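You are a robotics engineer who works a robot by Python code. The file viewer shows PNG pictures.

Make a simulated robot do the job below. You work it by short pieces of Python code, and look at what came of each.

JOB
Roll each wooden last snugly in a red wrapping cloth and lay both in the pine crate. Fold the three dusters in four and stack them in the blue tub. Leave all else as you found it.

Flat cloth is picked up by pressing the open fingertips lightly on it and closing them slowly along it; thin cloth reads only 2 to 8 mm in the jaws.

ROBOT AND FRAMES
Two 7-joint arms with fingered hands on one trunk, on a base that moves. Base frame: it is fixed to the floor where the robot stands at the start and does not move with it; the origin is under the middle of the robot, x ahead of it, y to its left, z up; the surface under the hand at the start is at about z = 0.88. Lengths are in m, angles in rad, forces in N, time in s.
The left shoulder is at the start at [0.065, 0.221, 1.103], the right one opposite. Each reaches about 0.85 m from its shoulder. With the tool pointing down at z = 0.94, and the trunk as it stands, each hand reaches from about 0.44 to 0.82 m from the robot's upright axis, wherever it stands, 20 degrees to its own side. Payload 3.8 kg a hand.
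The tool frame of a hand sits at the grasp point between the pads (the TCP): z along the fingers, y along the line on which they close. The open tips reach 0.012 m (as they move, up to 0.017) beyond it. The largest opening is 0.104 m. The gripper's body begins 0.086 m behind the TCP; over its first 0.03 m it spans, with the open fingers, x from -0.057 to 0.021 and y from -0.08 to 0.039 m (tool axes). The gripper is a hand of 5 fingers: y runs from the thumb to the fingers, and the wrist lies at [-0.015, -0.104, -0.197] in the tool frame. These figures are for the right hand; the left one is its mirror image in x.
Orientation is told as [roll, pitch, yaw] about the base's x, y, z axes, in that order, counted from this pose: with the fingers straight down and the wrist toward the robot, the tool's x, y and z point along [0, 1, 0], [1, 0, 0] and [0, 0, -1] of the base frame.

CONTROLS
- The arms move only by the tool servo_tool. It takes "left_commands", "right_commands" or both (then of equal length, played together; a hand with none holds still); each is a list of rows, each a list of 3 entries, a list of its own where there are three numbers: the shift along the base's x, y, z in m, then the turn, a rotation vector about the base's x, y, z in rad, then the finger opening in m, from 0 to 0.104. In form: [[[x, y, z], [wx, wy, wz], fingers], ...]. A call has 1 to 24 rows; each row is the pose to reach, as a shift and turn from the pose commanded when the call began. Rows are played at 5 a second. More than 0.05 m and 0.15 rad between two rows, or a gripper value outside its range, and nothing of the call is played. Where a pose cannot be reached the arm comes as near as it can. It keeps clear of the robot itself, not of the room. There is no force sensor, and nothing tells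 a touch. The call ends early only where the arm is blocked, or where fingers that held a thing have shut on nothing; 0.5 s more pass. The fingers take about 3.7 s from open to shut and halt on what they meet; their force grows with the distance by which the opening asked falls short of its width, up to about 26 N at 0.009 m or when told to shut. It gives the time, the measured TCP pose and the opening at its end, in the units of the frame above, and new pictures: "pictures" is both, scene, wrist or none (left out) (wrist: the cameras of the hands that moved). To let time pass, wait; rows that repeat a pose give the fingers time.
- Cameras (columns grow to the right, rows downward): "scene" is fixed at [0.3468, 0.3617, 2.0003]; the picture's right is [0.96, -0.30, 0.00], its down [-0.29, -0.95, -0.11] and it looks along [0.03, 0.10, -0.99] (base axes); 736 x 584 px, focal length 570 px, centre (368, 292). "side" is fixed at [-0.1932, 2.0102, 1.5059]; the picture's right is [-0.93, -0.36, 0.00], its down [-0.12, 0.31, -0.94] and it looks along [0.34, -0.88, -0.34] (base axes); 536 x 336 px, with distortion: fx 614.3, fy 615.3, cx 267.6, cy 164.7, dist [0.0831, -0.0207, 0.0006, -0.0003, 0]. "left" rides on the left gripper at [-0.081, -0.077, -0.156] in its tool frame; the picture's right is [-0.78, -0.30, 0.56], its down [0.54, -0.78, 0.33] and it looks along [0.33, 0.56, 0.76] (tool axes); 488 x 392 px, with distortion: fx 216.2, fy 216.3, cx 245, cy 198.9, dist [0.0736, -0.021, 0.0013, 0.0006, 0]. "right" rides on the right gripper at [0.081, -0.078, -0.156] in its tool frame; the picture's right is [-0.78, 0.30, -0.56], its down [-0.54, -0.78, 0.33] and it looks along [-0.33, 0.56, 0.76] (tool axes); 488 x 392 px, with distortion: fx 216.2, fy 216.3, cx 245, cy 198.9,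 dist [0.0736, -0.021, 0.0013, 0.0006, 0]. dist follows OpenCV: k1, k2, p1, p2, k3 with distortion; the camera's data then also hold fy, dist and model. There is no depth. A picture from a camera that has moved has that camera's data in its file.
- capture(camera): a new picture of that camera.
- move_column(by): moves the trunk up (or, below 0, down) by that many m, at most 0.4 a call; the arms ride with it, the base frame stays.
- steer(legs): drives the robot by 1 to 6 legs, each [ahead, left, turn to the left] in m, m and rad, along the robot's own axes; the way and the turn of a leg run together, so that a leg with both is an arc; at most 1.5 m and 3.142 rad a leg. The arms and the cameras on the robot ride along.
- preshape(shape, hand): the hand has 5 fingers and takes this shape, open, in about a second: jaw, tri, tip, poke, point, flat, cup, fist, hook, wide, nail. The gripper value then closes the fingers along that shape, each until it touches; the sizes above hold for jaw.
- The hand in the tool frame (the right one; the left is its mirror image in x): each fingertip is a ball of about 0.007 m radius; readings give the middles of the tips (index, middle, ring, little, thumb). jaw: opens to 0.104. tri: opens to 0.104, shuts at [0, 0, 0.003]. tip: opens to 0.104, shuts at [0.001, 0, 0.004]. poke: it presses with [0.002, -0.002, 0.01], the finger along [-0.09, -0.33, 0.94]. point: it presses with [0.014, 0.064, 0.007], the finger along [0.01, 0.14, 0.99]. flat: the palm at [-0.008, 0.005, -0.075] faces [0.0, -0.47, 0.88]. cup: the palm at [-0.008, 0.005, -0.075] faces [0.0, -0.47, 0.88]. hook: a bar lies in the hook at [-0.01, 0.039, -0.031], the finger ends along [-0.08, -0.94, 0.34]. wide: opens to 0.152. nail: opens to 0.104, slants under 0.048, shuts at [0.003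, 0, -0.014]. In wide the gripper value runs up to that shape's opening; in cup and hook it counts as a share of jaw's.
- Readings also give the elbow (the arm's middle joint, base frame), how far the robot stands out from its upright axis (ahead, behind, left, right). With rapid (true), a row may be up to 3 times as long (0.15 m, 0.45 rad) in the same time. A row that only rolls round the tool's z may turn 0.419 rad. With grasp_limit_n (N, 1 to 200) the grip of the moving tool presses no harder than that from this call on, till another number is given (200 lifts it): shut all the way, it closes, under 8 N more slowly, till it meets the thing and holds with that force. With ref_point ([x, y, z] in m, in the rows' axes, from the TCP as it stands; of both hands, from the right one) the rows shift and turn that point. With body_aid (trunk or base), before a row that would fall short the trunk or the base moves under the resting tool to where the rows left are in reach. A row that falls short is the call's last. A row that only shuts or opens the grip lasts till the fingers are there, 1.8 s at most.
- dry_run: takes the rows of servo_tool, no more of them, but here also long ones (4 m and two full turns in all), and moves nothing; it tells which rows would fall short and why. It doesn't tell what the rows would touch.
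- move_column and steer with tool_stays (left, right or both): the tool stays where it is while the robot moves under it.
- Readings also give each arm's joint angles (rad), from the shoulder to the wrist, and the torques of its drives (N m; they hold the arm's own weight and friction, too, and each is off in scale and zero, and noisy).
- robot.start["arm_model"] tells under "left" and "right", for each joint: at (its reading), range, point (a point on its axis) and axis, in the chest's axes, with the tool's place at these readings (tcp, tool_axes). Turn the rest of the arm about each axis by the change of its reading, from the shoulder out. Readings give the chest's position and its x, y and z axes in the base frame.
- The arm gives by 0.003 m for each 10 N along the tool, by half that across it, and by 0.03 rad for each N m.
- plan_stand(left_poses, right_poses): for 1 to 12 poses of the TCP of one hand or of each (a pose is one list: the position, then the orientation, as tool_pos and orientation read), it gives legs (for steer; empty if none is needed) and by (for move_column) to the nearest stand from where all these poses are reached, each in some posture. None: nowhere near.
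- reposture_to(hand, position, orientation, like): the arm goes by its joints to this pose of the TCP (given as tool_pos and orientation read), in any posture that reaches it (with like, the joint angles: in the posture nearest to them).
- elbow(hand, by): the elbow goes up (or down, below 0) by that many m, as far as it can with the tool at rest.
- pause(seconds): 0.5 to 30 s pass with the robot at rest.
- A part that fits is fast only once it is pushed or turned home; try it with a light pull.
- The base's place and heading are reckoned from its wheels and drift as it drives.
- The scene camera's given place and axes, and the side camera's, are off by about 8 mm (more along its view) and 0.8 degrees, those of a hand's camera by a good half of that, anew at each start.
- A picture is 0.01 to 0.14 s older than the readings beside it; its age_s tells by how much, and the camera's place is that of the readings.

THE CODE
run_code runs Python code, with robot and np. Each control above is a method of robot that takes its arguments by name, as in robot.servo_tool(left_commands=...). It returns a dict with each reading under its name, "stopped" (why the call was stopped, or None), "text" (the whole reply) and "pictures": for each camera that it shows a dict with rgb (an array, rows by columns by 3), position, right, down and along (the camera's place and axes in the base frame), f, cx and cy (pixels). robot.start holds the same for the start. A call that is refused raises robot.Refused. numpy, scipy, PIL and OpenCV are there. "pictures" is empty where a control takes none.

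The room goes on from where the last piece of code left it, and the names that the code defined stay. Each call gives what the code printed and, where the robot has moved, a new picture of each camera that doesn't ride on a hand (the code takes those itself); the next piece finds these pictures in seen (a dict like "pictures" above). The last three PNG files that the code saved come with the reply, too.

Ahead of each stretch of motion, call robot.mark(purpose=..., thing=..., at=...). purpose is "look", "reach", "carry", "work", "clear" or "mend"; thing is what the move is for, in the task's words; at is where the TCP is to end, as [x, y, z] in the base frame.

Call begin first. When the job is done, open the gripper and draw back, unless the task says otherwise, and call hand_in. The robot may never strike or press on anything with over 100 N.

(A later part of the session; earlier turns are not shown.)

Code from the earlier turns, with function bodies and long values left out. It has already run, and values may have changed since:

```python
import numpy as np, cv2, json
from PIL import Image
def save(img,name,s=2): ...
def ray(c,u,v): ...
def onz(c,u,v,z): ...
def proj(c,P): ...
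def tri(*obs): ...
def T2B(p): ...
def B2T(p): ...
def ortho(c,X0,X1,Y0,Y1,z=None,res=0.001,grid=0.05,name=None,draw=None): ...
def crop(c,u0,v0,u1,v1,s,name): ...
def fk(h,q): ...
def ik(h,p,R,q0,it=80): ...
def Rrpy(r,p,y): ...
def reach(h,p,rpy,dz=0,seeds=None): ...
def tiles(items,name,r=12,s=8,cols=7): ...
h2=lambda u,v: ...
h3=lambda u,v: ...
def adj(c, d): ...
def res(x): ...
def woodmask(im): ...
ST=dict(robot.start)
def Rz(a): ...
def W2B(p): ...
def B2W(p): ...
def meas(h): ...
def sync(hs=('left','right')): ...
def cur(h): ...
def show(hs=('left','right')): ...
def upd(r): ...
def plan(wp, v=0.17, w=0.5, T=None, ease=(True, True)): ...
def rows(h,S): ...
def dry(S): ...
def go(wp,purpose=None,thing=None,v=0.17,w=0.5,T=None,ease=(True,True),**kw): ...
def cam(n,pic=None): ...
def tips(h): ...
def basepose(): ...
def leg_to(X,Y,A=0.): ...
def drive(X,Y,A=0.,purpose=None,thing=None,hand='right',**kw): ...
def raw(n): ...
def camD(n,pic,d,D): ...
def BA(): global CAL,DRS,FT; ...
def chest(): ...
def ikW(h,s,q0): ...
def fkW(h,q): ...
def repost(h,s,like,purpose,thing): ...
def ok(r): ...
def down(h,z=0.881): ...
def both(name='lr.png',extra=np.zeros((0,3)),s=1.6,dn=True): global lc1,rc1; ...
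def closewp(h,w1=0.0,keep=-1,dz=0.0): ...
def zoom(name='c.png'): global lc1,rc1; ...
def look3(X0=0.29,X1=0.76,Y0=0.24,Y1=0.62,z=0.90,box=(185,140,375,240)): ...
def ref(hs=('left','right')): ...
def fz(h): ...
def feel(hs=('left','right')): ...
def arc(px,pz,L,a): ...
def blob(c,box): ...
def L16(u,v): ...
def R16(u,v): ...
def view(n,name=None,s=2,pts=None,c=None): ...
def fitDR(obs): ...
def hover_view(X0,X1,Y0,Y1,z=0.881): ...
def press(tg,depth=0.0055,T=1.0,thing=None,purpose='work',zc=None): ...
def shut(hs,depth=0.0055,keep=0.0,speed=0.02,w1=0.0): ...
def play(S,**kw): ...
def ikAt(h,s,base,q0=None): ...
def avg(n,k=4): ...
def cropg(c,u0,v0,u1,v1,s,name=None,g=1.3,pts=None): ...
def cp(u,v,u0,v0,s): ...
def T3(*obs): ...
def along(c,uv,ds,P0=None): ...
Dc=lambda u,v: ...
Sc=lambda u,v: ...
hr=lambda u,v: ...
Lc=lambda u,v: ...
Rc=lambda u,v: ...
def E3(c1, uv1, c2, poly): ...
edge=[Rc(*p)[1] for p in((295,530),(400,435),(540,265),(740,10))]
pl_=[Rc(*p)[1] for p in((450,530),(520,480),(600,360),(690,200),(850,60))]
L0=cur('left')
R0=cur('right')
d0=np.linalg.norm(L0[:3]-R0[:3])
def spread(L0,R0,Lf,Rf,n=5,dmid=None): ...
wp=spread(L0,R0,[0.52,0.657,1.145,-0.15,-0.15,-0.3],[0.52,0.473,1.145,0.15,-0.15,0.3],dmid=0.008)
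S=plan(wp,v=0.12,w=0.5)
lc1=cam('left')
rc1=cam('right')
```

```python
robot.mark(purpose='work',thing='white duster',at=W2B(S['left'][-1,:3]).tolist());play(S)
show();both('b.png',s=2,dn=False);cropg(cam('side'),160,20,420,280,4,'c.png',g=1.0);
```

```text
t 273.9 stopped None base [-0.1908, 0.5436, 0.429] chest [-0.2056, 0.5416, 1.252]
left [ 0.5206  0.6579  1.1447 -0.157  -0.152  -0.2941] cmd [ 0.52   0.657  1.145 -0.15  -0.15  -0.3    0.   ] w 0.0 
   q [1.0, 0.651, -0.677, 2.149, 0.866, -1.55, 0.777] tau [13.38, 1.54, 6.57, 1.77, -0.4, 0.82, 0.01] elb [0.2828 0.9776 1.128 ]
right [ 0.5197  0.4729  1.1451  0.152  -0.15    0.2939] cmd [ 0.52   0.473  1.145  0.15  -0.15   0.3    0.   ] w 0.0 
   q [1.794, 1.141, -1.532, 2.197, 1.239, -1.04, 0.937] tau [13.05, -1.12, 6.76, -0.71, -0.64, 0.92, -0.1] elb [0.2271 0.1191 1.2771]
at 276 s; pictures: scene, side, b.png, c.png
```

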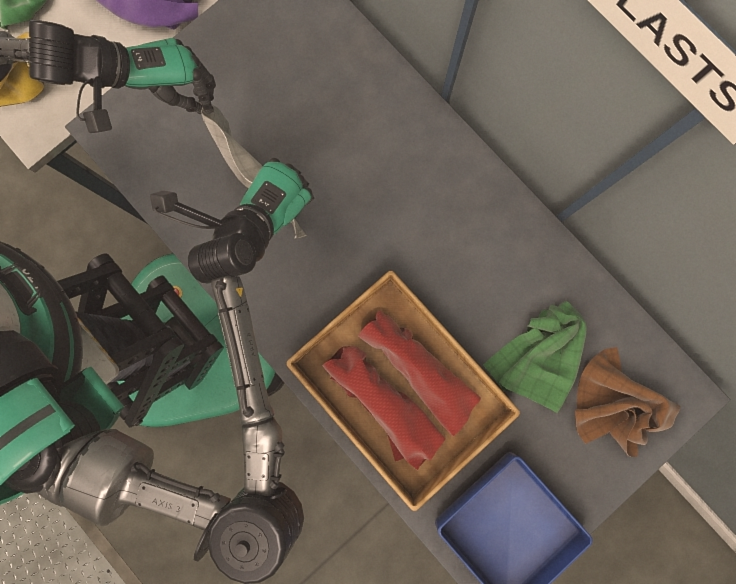

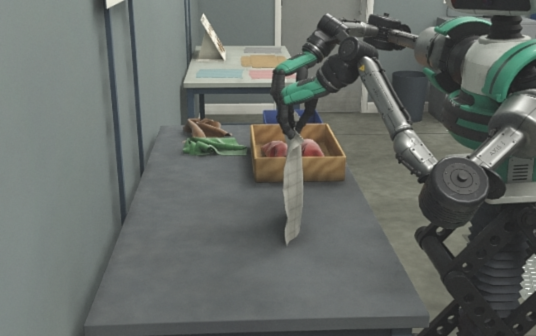

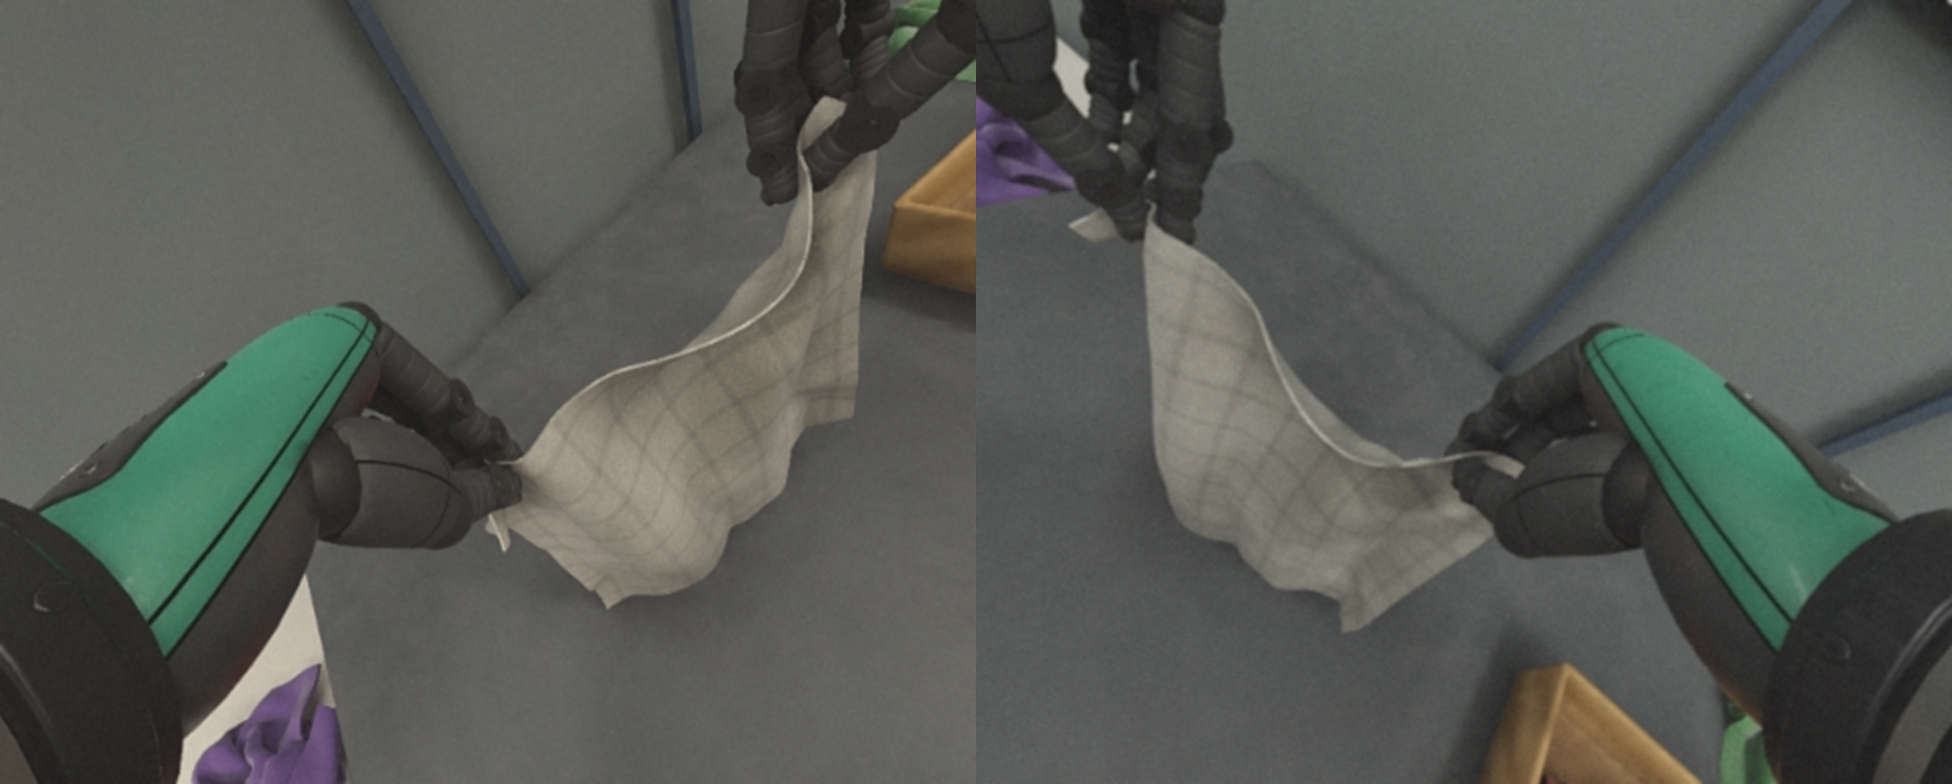

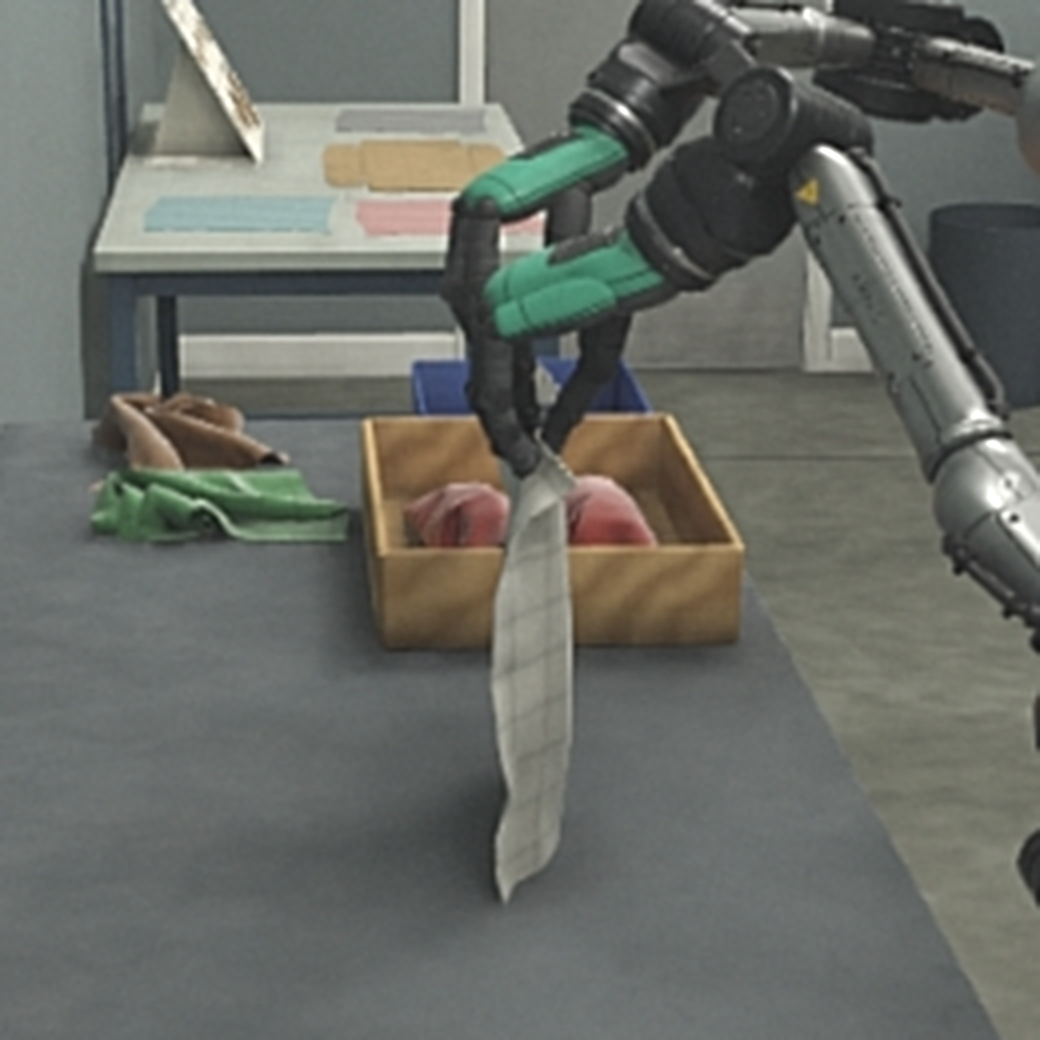

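```python
print('LR',T3((lc1,h2(853,415)),(rc1,hr(1345,631))))
sd=cam('side');print('LL',T3((lc1,h2(608,608)),(sd,cp(505,903,160,20,4))))
print('TL',T3((lc1,h2(506,551)),(rc1,hr(1070,226))),'TR',T3((lc1,h2(845,102)),(rc1,hr(1523,468))))
edge=[hr(*p) for p in((1150,222),(1200,255),(1250,300),(1275,360),(1300,410),(1340,452),(1380,465),(1420,463),(1470,453))]
Q=[E3(lc1,h2(*p),rc1,edge) for p in((525,460),(555,415),(600,377),(650,362),(700,345),(750,322),(790,285),(808,240),(806,180))]
for q in Q:print(q)
Q=np.array([q[0] for q in Q]);print(np.linalg.norm(np.diff(Q,axis=0),axis=1).sum(),np.linalg.norm(Q[0]-Q[-1]))
```

```text
LR (array([0.5055, 0.4468, 0.9285]), array([0.0011, 0.0011]))
LL (array([0.5354, 0.679 , 0.879 ]), array([0.0056, 0.0056]))
TL (array([0.5026, 0.6739, 1.1198]), array([0.0009, 0.0009])) TR (array([0.5293, 0.4586, 1.1644]), array([0.0024, 0.0024]))
(array([0.5889, 0.6466, 1.0368]), np.float64(0.12))
(array([0.5169, 0.62  , 1.1482]), np.float64(0.61))
(array([0.5104, 0.5982, 1.1561]), np.float64(0.06))
(array([0.511 , 0.5765, 1.1407]), np.float64(0.15))
(array([0.5671, 0.5075, 1.0349]), np.float64(0.14))
(array([0.5152, 0.5213, 1.1058]), np.float64(0.06))
(array([0.5003, 0.517 , 1.1335]), np.float64(0.11))
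(array([0.5063, 0.5011, 1.1401]), np.float64(0.1))
(array([0.5209, 0.4846, 1.1508]), np.float64(0.26))
0.48760223610542475 0.2094373414651743
at 276 s; pictures: none, as the robot has not moved
```

```python
Yl,Yr=0.664,0.468
wp={'left':[[0.515,Yl,1.14,-0.1,-0.12,-0.3],[0.55,Yl,1.09,-0.08,-0.08,-0.28],[0.62,Yl,1.03,-0.05,-0.05,-0.25],[0.69,Yl,0.98,-0.03,-0.05,-0.25],[0.742,Yl,0.957,0,-0.05,-0.25]],
    'right':[[0.512,Yr,1.122,0.1,-0.12,0.3],[0.545,Yr,1.073,0.08,-0.08,0.28],[0.61,Yr,1.018,0.05,-0.05,0.25],[0.676,Yr,0.973,0.03,-0.05,0.25],[0.726,Yr,0.955,0,-0.05,0.25]]}
S=plan(wp,v=0.11);r=dry(S)
if 'every row' in r['text']:
    robot.mark(purpose='work',thing='white duster',at=W2B(S['left'][-1,:3]).tolist());play(S)
    show();both('b.png',s=2,dn=False);cropg(cam('side'),120,60,380,300,4,'c.png',g=1.0)
    sc=cam('scene');ortho(sc,0.4,0.9,0.3,0.85,res=0.0006,name='a.png');
```

```text
DRY 15 every row is in reach
left fingertips at the last pose, as now bent (base frame): [[0.416, 0.89, 0.952], [0.411, 0.905, 0.953], [0.405, 0.924, 0.957], [0.403, 0.939, 0.969], [0.404, 0.894, 0.953]]
right fingertips at the last pose, as now bent (base frame): [[0.479, 0.722, 0.95], [0.483, 0.702, 0.953], [0.494, 0.689, 0.955], [0.503, 0.677, 0.967], [0.476, 0.713, 0.956]]
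t 279.5 stopped None base [-0.1908, 0.5436, 0.429] chest [-0.2056, 0.5416, 1.2541]
left [ 0.7424  0.6656  0.9561 -0.002  -0.049  -0.2501] cmd [ 0.742  0.664  0.957  0.    -0.05  -0.25   0.   ] w 0.0 
   q [1.14, 0.202, -0.918, 0.925, 0.672, -1.002, 0.316] tau [19.89, -0.89, 5.21, 4.49, -0.1, 0.78, 0.05] elb [0.339  0.8507 1.1339]
right [ 0.7256  0.4681  0.9547  0.005  -0.047   0.2499] cmd [ 0.726  0.468  0.955 -0.    -0.05   0.25   0.   ] w 0.0 
   q [1.485, 0.515, -1.674, 1.138, 1.173, -0.747, 0.583] tau [20.41, 0.59, 6.07, 0.7, -0.4, 0.99, -0.06] elb [0.3444 0.2553 1.2139]
at 280 s; pictures: scene, side, b.png, c.png, a.png
```

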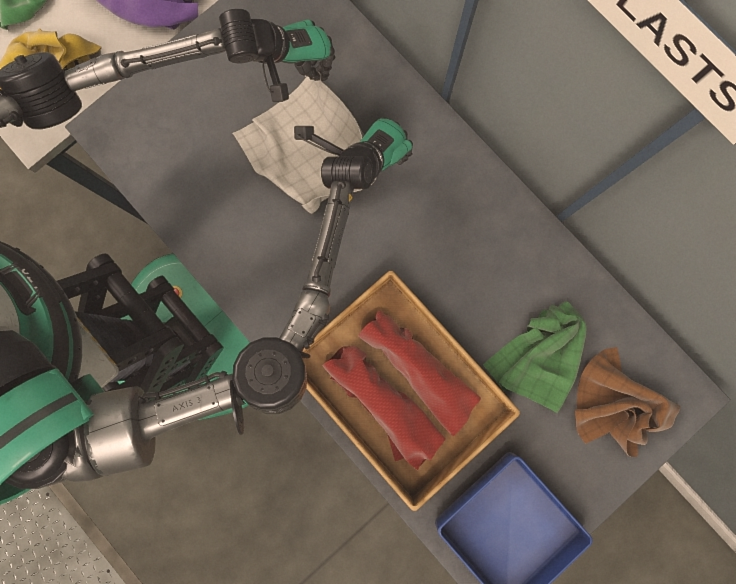

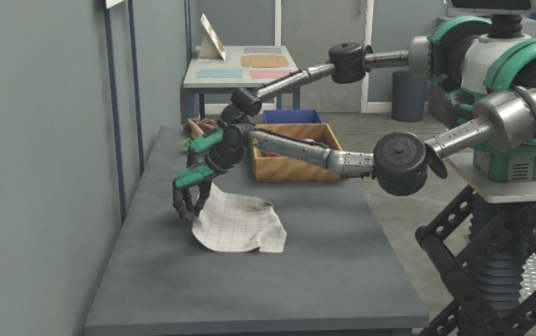

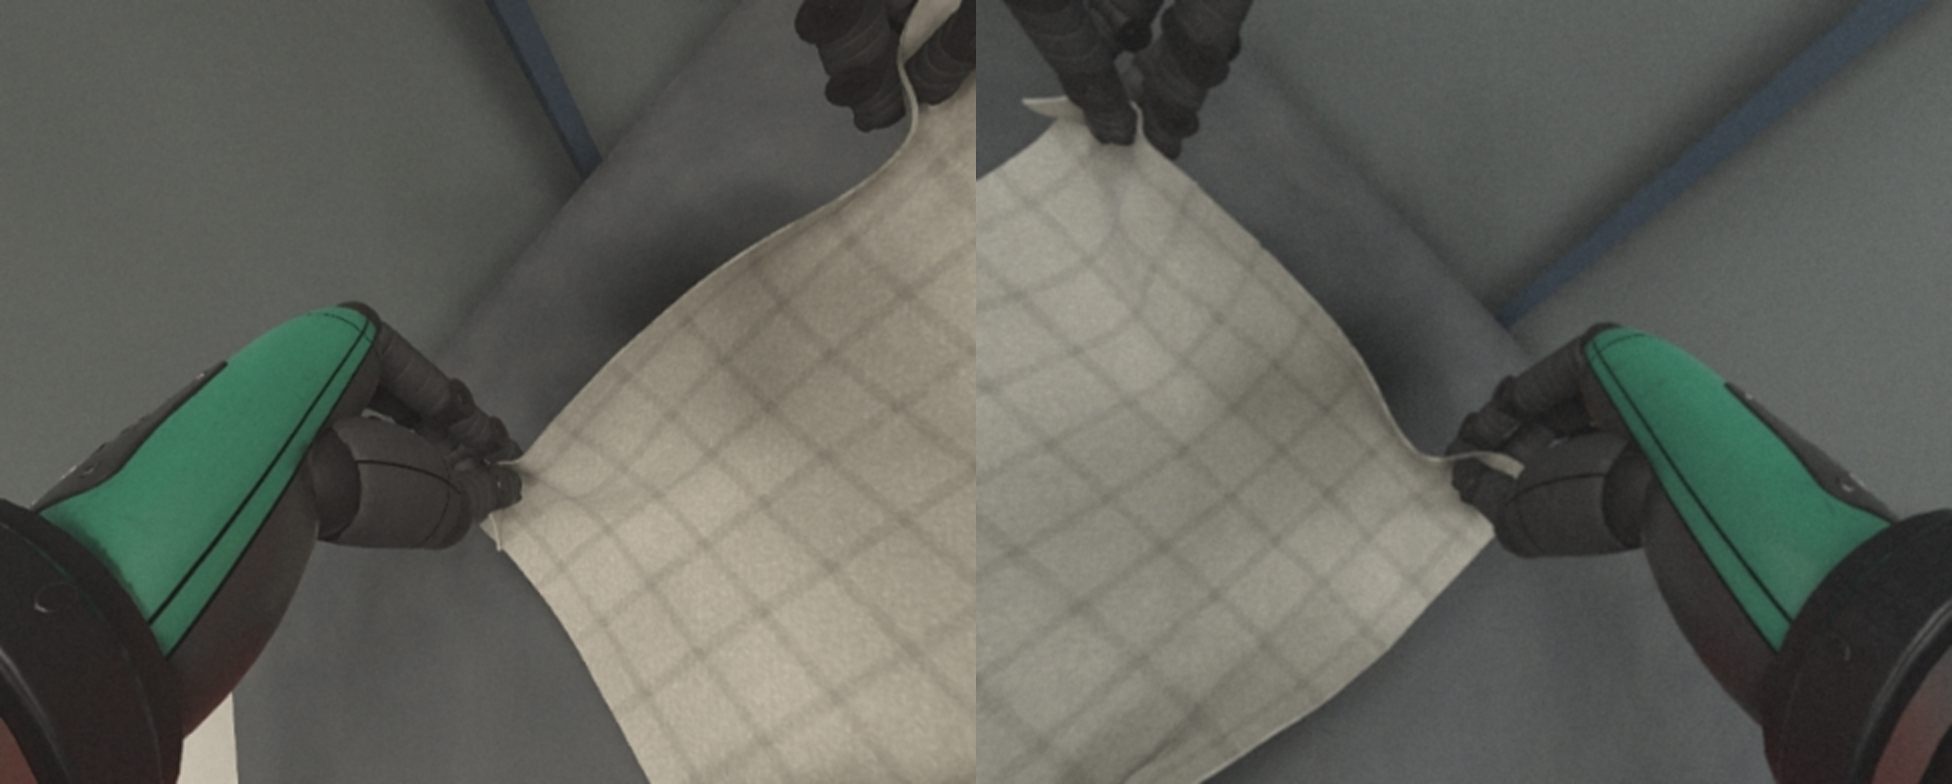

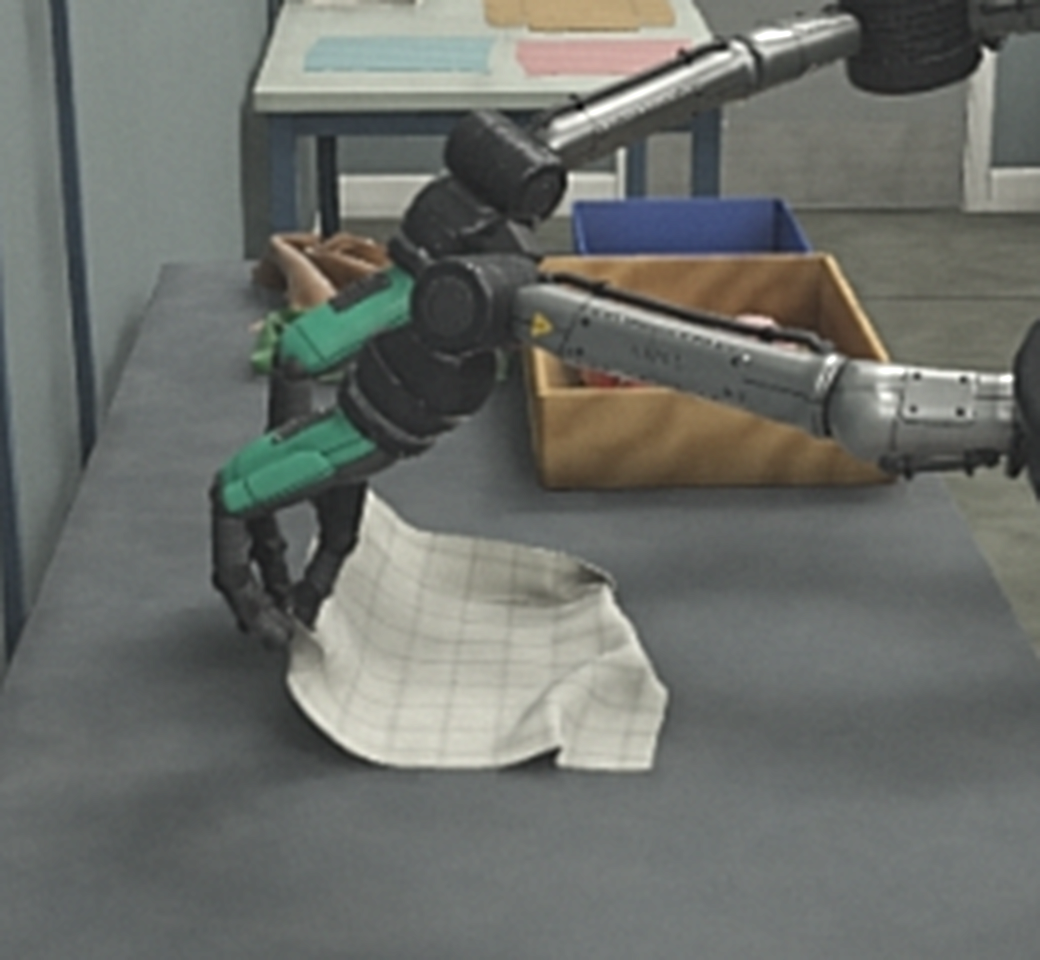

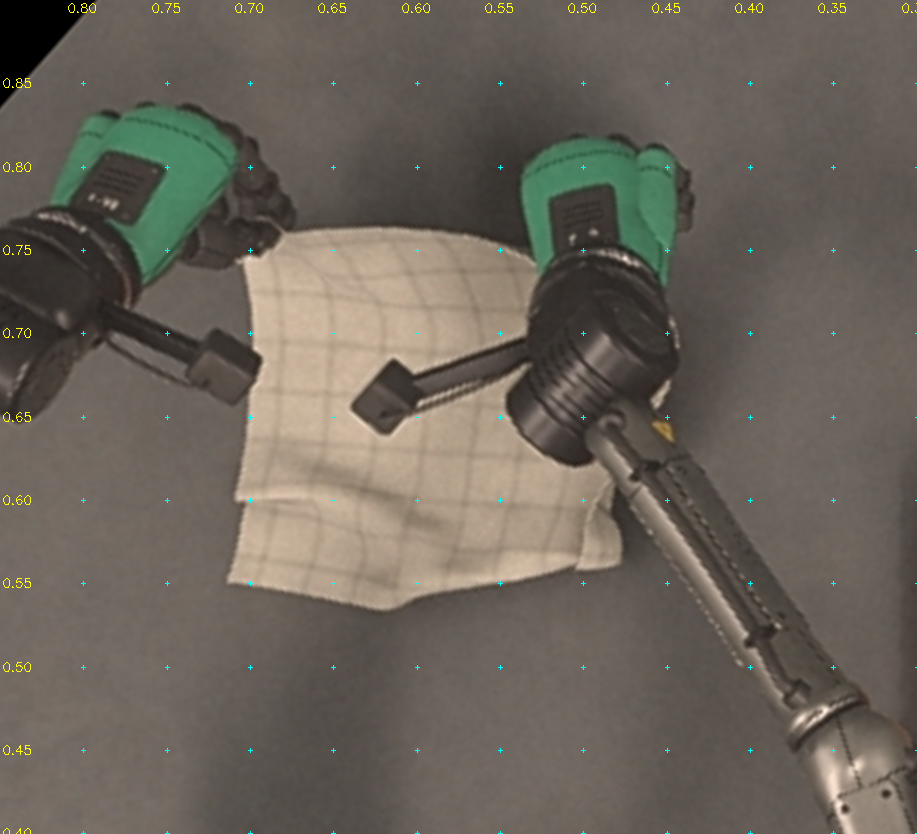

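```python
sc=avg('scene');sd=avg('side')
cropg(sc,225,110,350,225,8,'a.png',g=1.1);cropg(sd,180,175,300,265,9,'c.png',g=0.9);
```

```text
at 280 s; pictures: a.png, c.png
```

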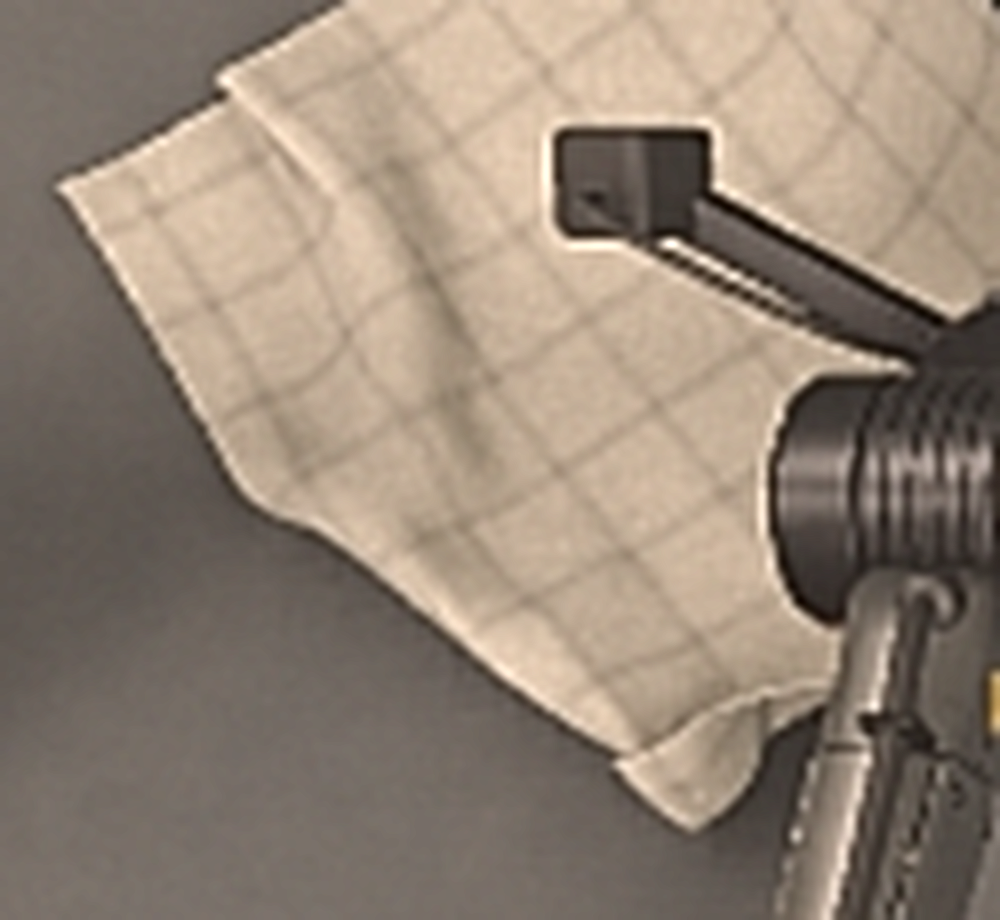

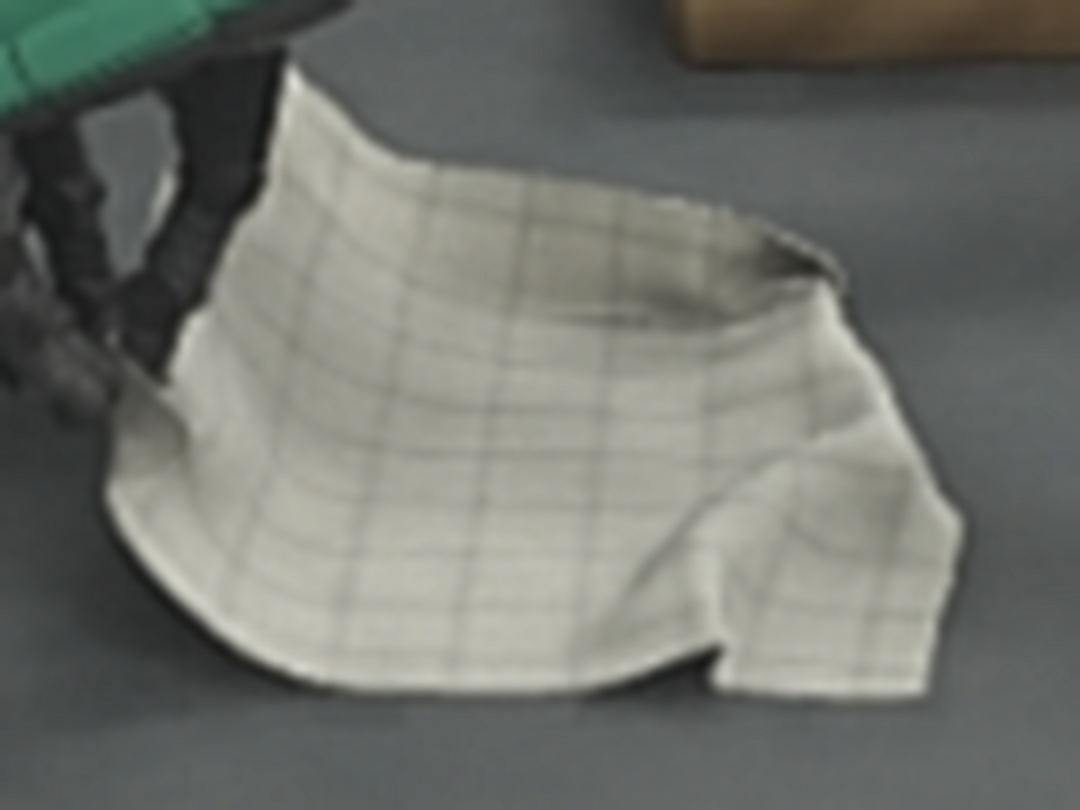

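```python
wp={'left':[[0.705,0.667,0.985,0,-0.1,-0.25],[0.655,0.673,0.988,0,-0.18,-0.25],[0.61,0.678,0.965,0,-0.25,-0.25],[0.585,0.681,0.938,0,-0.28,-0.25]],
    'right':[[0.70,0.471,0.977,0,-0.1,0.25],[0.66,0.477,0.977,0,-0.18,0.25],[0.622,0.482,0.958,0,-0.25,0.25],[0.60,0.485,0.936,0,-0.28,0.25]]}
go(wp,'work','white duster',v=0.09)
show();both('b.png',s=2,dn=False);cropg(cam('side'),160,120,360,280,5,'c.png',g=1.0)
sc=cam('scene');Image.fromarray(np.hstack([ortho(c,0.48,0.76,0.40,0.76,res=0.0006) for c in (lc1,rc1,sc)])).save('a.png')
```

```text
t 282.6 stopped None base [-0.1908, 0.5436, 0.429] chest [-0.2056, 0.5416, 1.252]
left [ 0.5851  0.6826  0.9376 -0.004  -0.279  -0.2481] cmd [ 0.585  0.681  0.938  0.    -0.28  -0.25   0.   ] w 0.0 
   q [0.661, 0.695, -0.918, 1.929, 0.278, -1.023, 0.812] tau [13.48, 1.19, 6.48, 4.31, -0.55, 0.52, 0.02] elb [0.2237 0.983  1.065 ]
right [ 0.5997  0.485   0.9358  0.002  -0.277   0.2469] cmd [ 0.6    0.485  0.936  0.    -0.28   0.25   0.   ] w 0.0 
   q [1.356, 0.874, -1.712, 1.899, 0.36, -0.833, 1.328] tau [14.85, 1.65, 6.96, 2.18, -0.78, 0.32, -0.13] elb [0.2819 0.168  1.191 ]
at 283 s; pictures: scene, side, b.png, c.png, a.png
```

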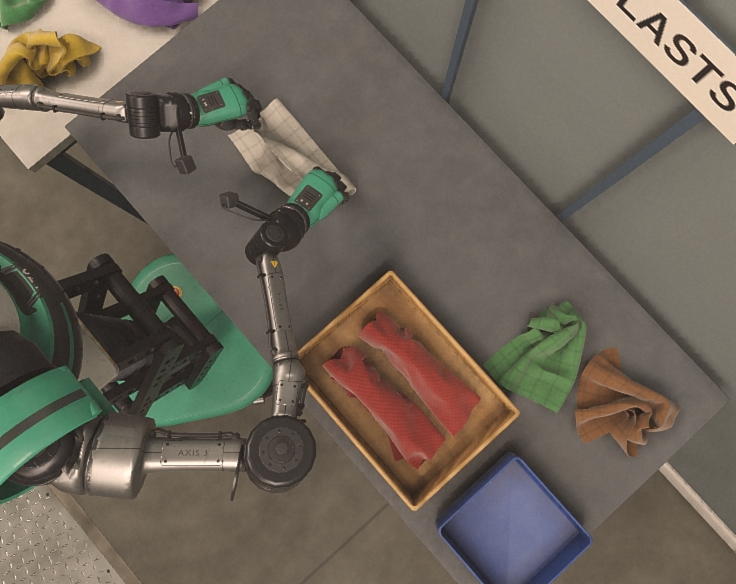

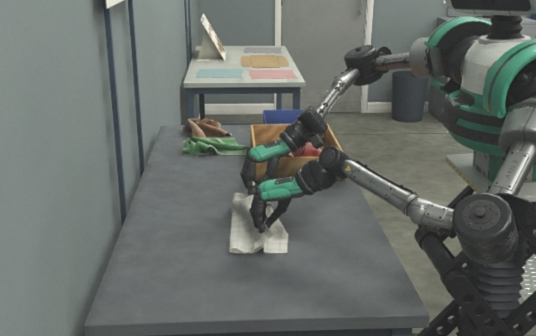

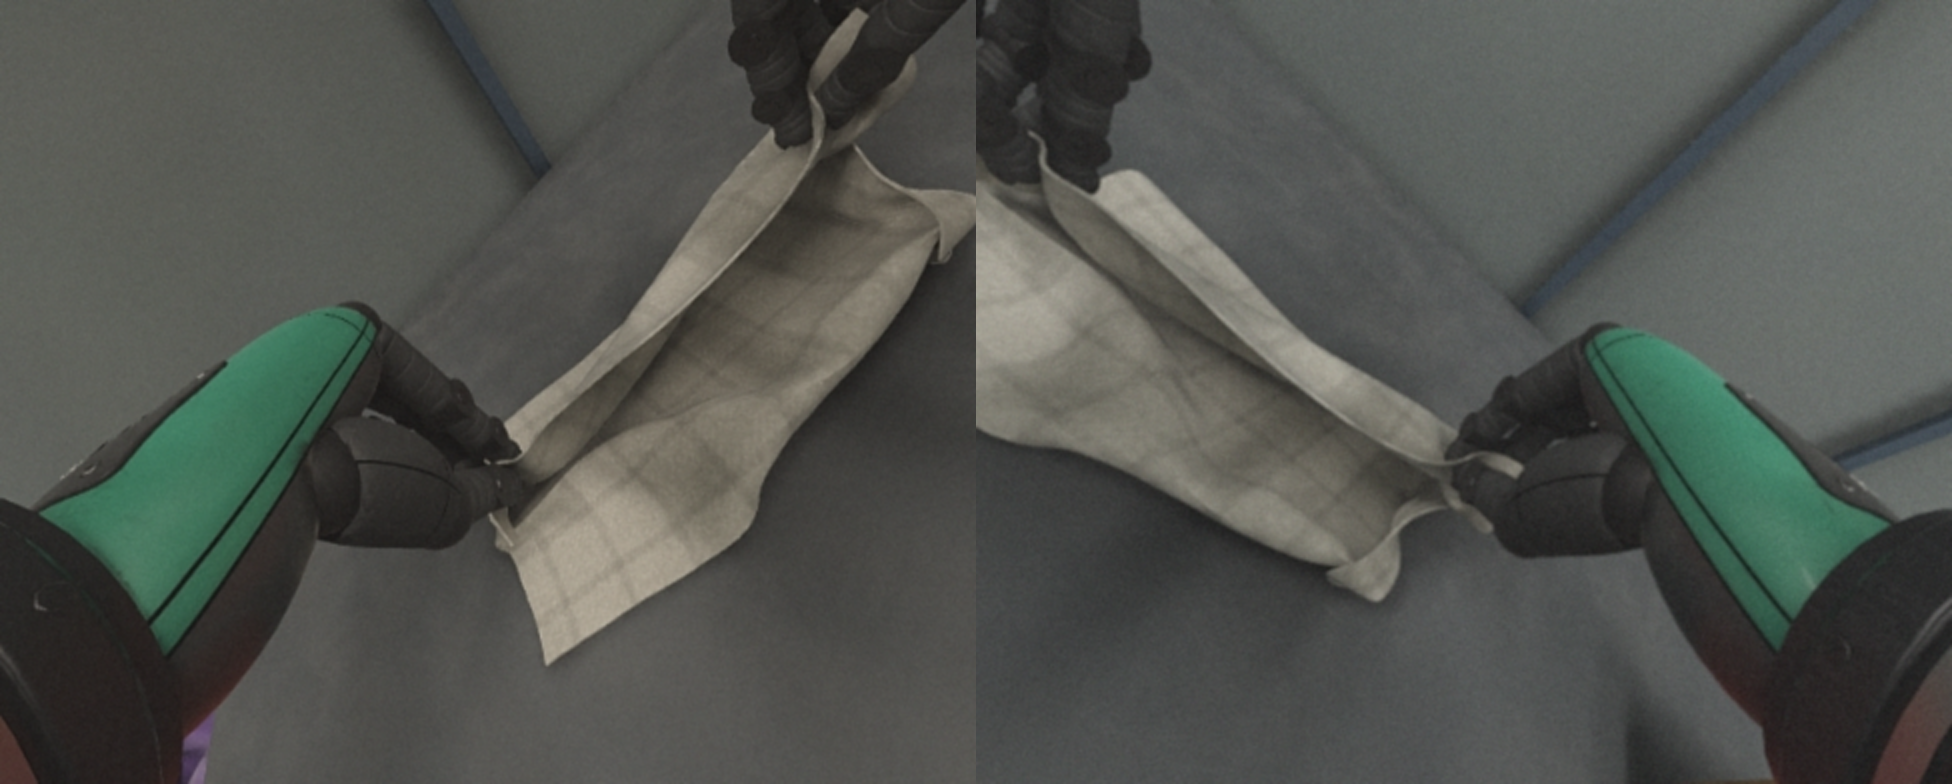

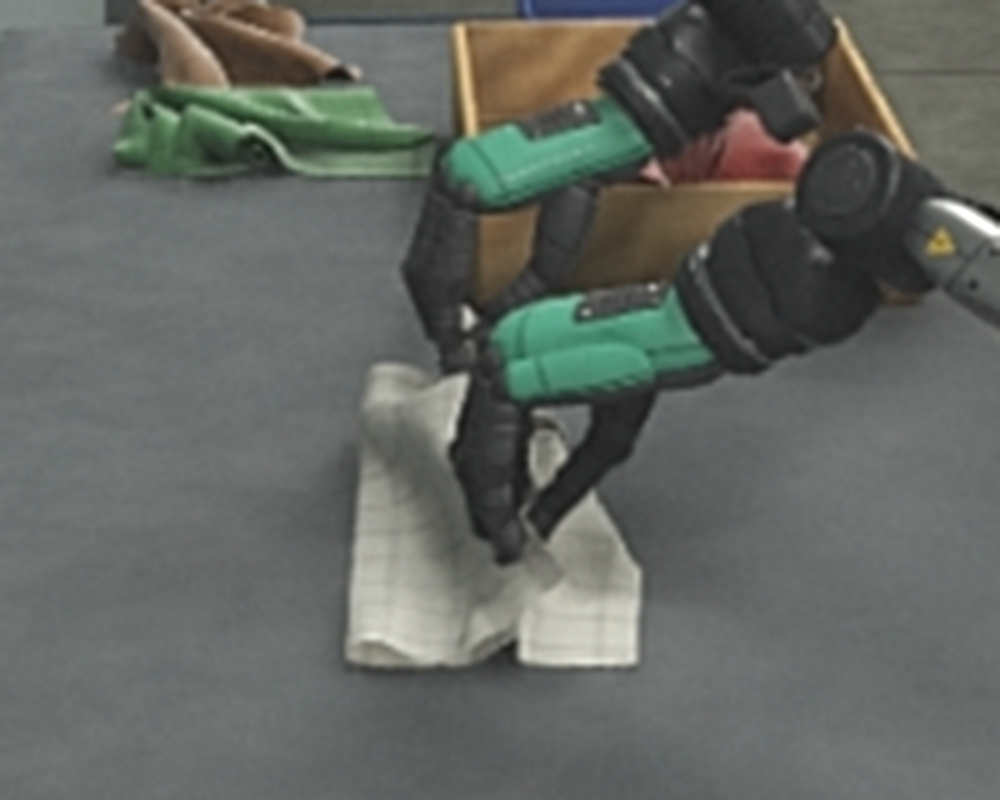

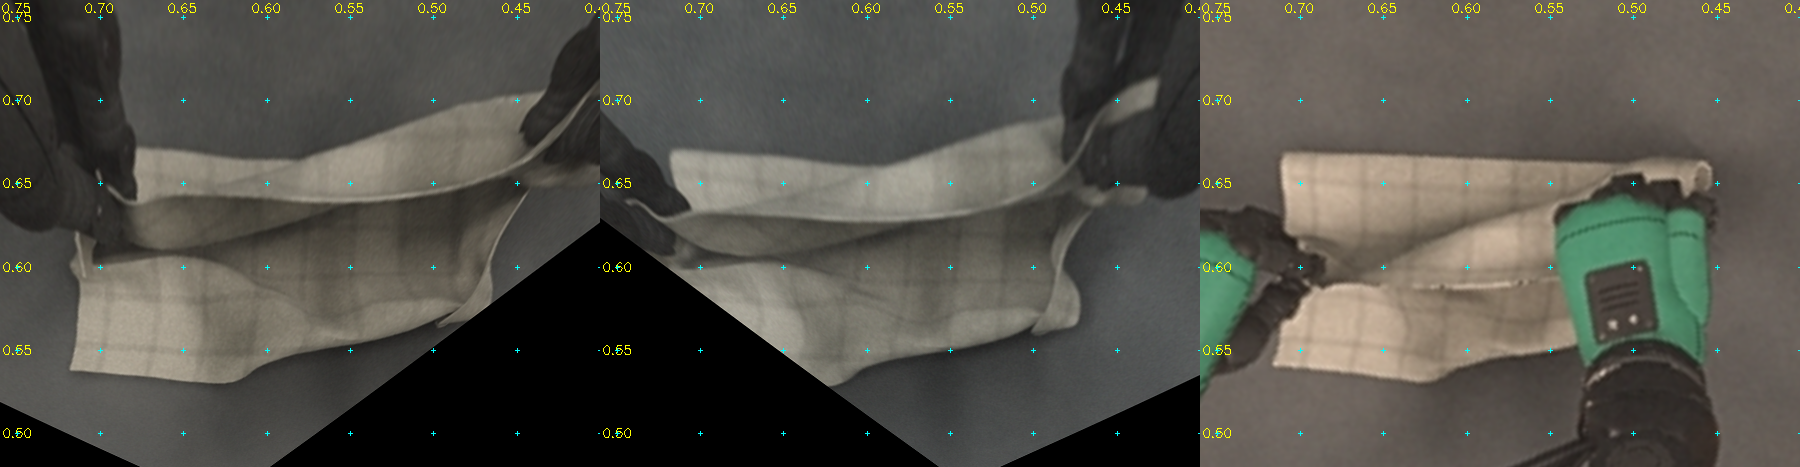

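```python
wp={'left':[[0.563,0.686,0.918,0,-0.3,-0.25],[0.545,0.689,0.902,0,-0.3,-0.25]],
    'right':[[0.58,0.489,0.92,0,-0.3,0.25],[0.564,0.491,0.905,0,-0.3,0.25]]}
go(wp,'work','white duster',v=0.05)
show();both('b.png',s=2,dn=False);cropg(cam('side'),160,120,360,280,5,'c.png',g=1.0)
sc=cam('scene');Image.fromarray(np.hstack([ortho(c,0.48,0.76,0.40,0.76,z=0.885,res=0.0006) for c in (lc1,rc1,sc)])).save('a.png')
```

```text
t 284.3 stopped None base [-0.1908, 0.5436, 0.429] chest [-0.2057, 0.5415, 1.252]
left [ 0.5458  0.6904  0.9021 -0.002  -0.3    -0.2471] cmd [ 0.545  0.689  0.902  0.    -0.3   -0.25   0.   ] w 0.0 
   q [0.529, 0.775, -0.944, 2.018, 0.127, -0.96, 0.923] tau [10.82, 2.2, 5.29, 4.4, -0.36, 0.35, 0.0] elb [0.1905 1.0011 1.0582]
right [ 0.5643  0.4911  0.9048  0.007  -0.3     0.2449] cmd [ 0.564  0.491  0.905  0.    -0.3    0.25   0.   ] w 0.0 
   q [1.257, 0.897, -1.733, 1.979, 0.162, -0.871, 1.459] tau [14.03, 1.22, 6.28, 2.54, -0.91, 0.21, -0.07] elb [0.2704 0.1623 1.1729]
at 284 s; pictures: scene, side, b.png, c.png, a.png
```

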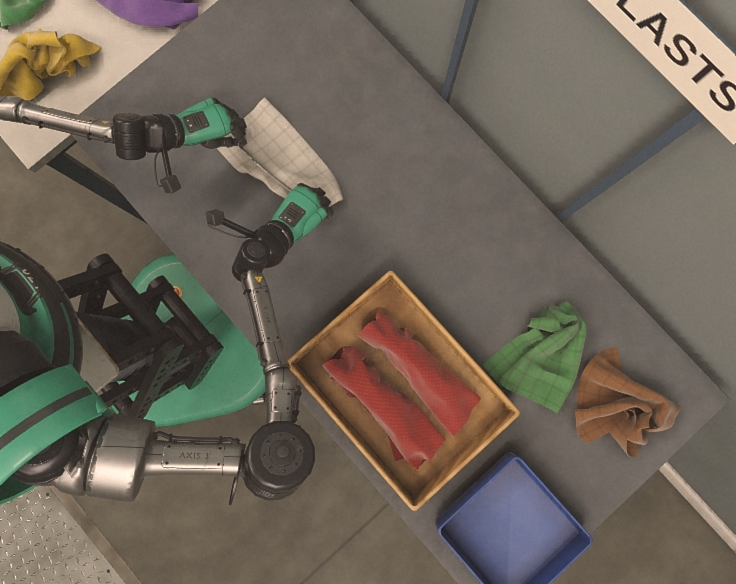

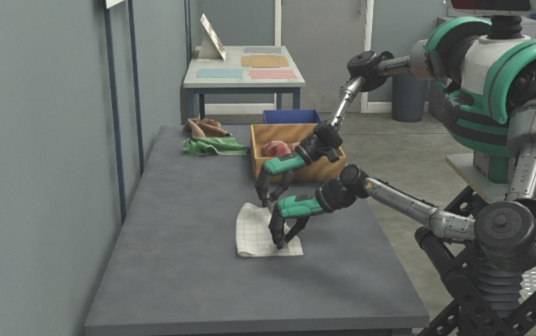

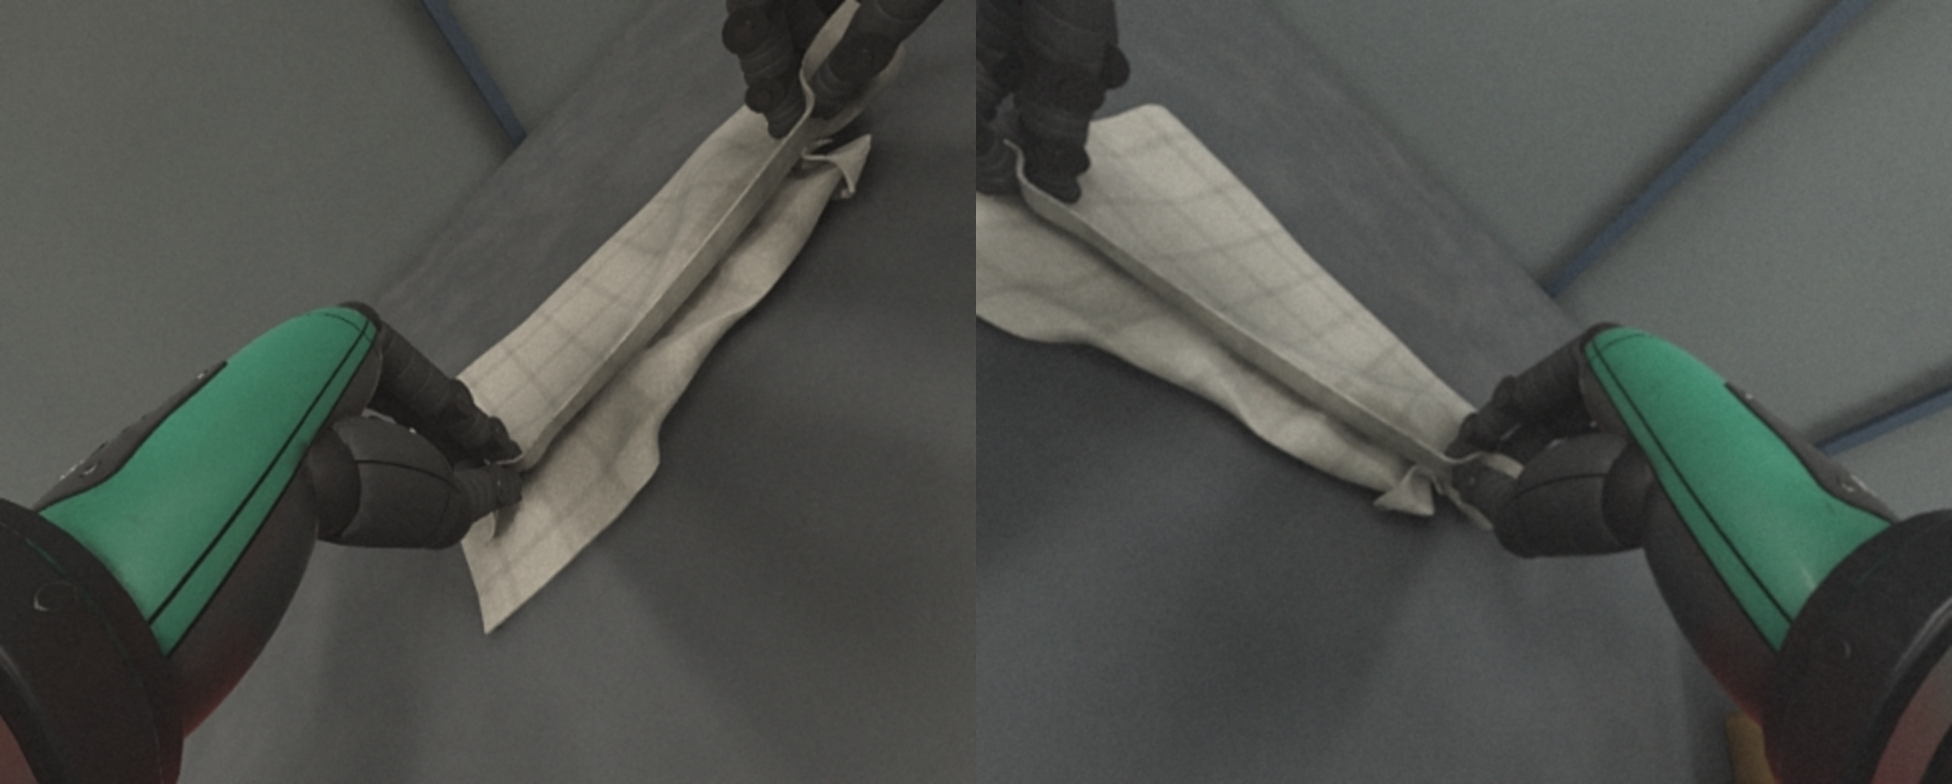

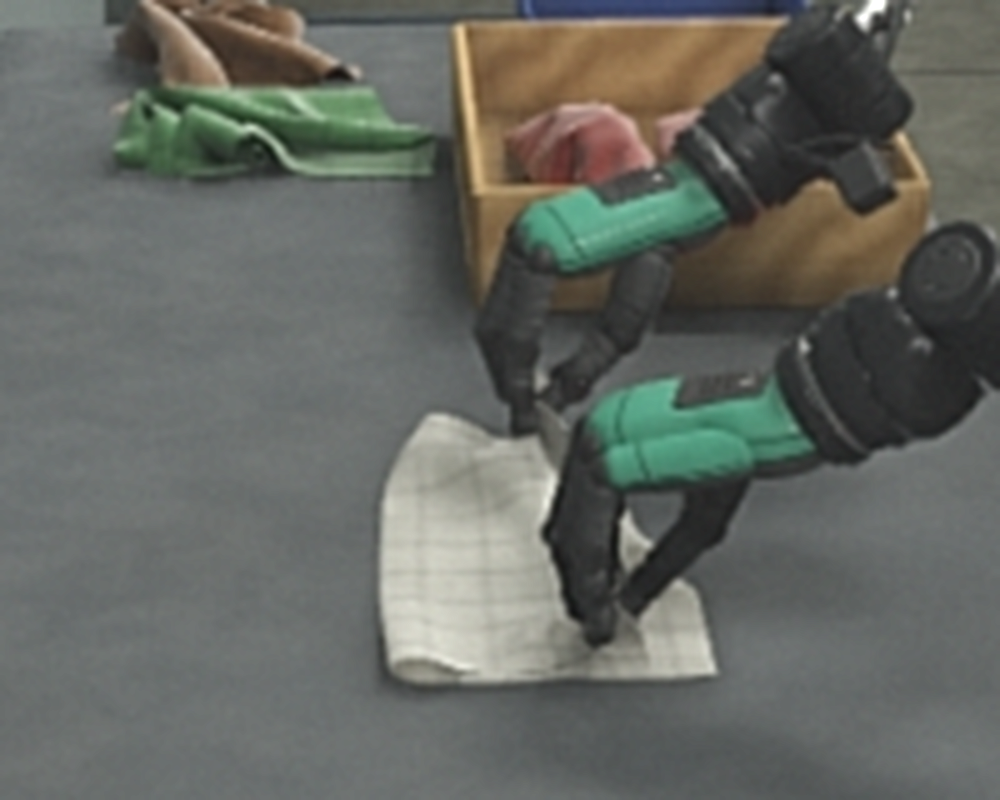

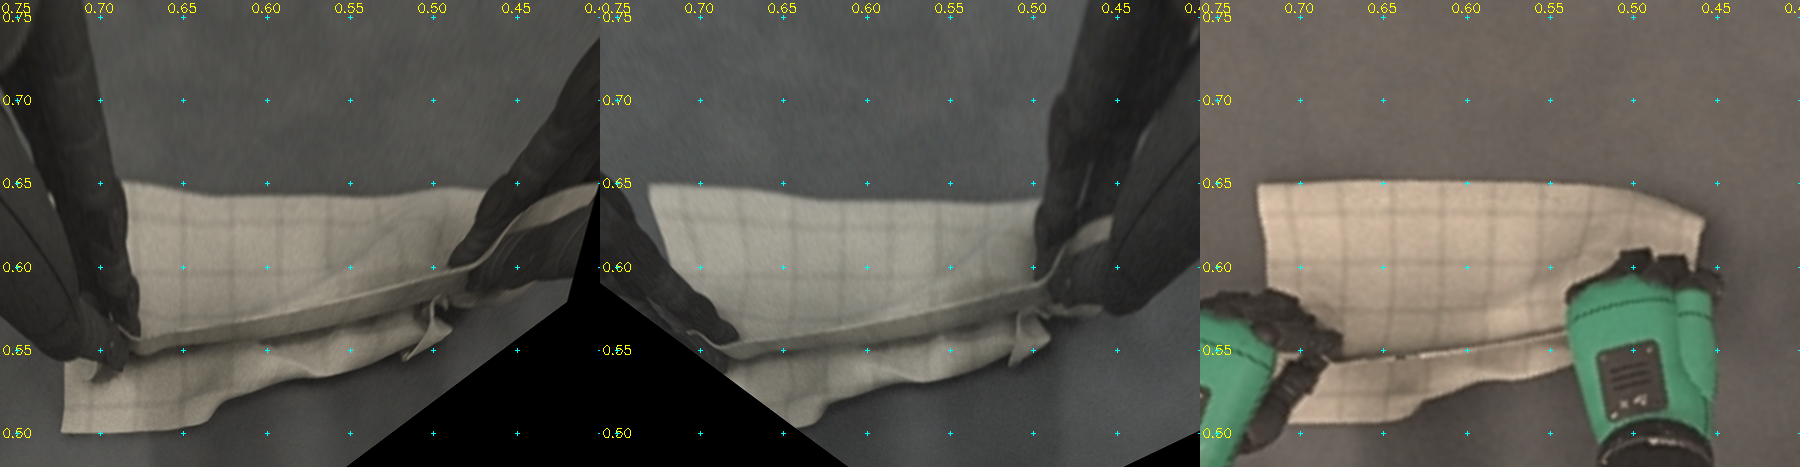

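```python
wp={'left':[[0.585,0.689,0.952,0,-0.22,-0.25],[0.618,0.691,1.008,0,-0.18,-0.25],[0.585,0.692,0.975,0,-0.24,-0.25],[0.545,0.693,0.93,0,-0.3,-0.25]],
    'right':[[0.60,0.493,0.945,0,-0.22,0.25],[0.635,0.496,0.99,0,-0.18,0.25],[0.612,0.498,0.963,0,-0.24,0.25],[0.58,0.499,0.93,0,-0.3,0.25]]}
go(wp,'mend','white duster',v=0.09)
show();both('b.png',s=2,dn=False);cropg(cam('side'),160,120,360,280,5,'c.png',g=1.0)
sc=cam('scene');Image.fromarray(np.hstack([ortho(c,0.44,0.72,0.40,0.76,z=0.883,res=0.0006) for c in (lc1,rc1,sc)])).save('a.png')
```

```text
t 287.7 stopped None base [-0.1908, 0.5436, 0.429] chest [-0.2056, 0.5417, 1.2522]
left [ 0.545   0.6941  0.9294 -0.002  -0.3    -0.2501] cmd [ 0.545  0.693  0.93   0.    -0.3   -0.25   0.   ] w 0.0 
   q [0.557, 0.801, -0.916, 2.075, 0.195, -1.009, 0.897] tau [11.73, 2.22, 6.38, 4.35, -0.58, 0.47, 0.02] elb [0.194  1.0073 1.0668]
right [ 0.5796  0.4986  0.9303  0.003  -0.295   0.2479] cmd [ 0.58   0.499  0.93   0.    -0.3    0.25   0.   ] w 0.0 
   q [1.328, 0.871, -1.728, 1.962, 0.269, -0.883, 1.405] tau [15.28, 0.44, 6.65, 1.97, -0.78, 0.45, -0.13] elb [0.2809 0.1685 1.1859]
at 288 s; pictures: scene, side, b.png, c.png, a.png
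```

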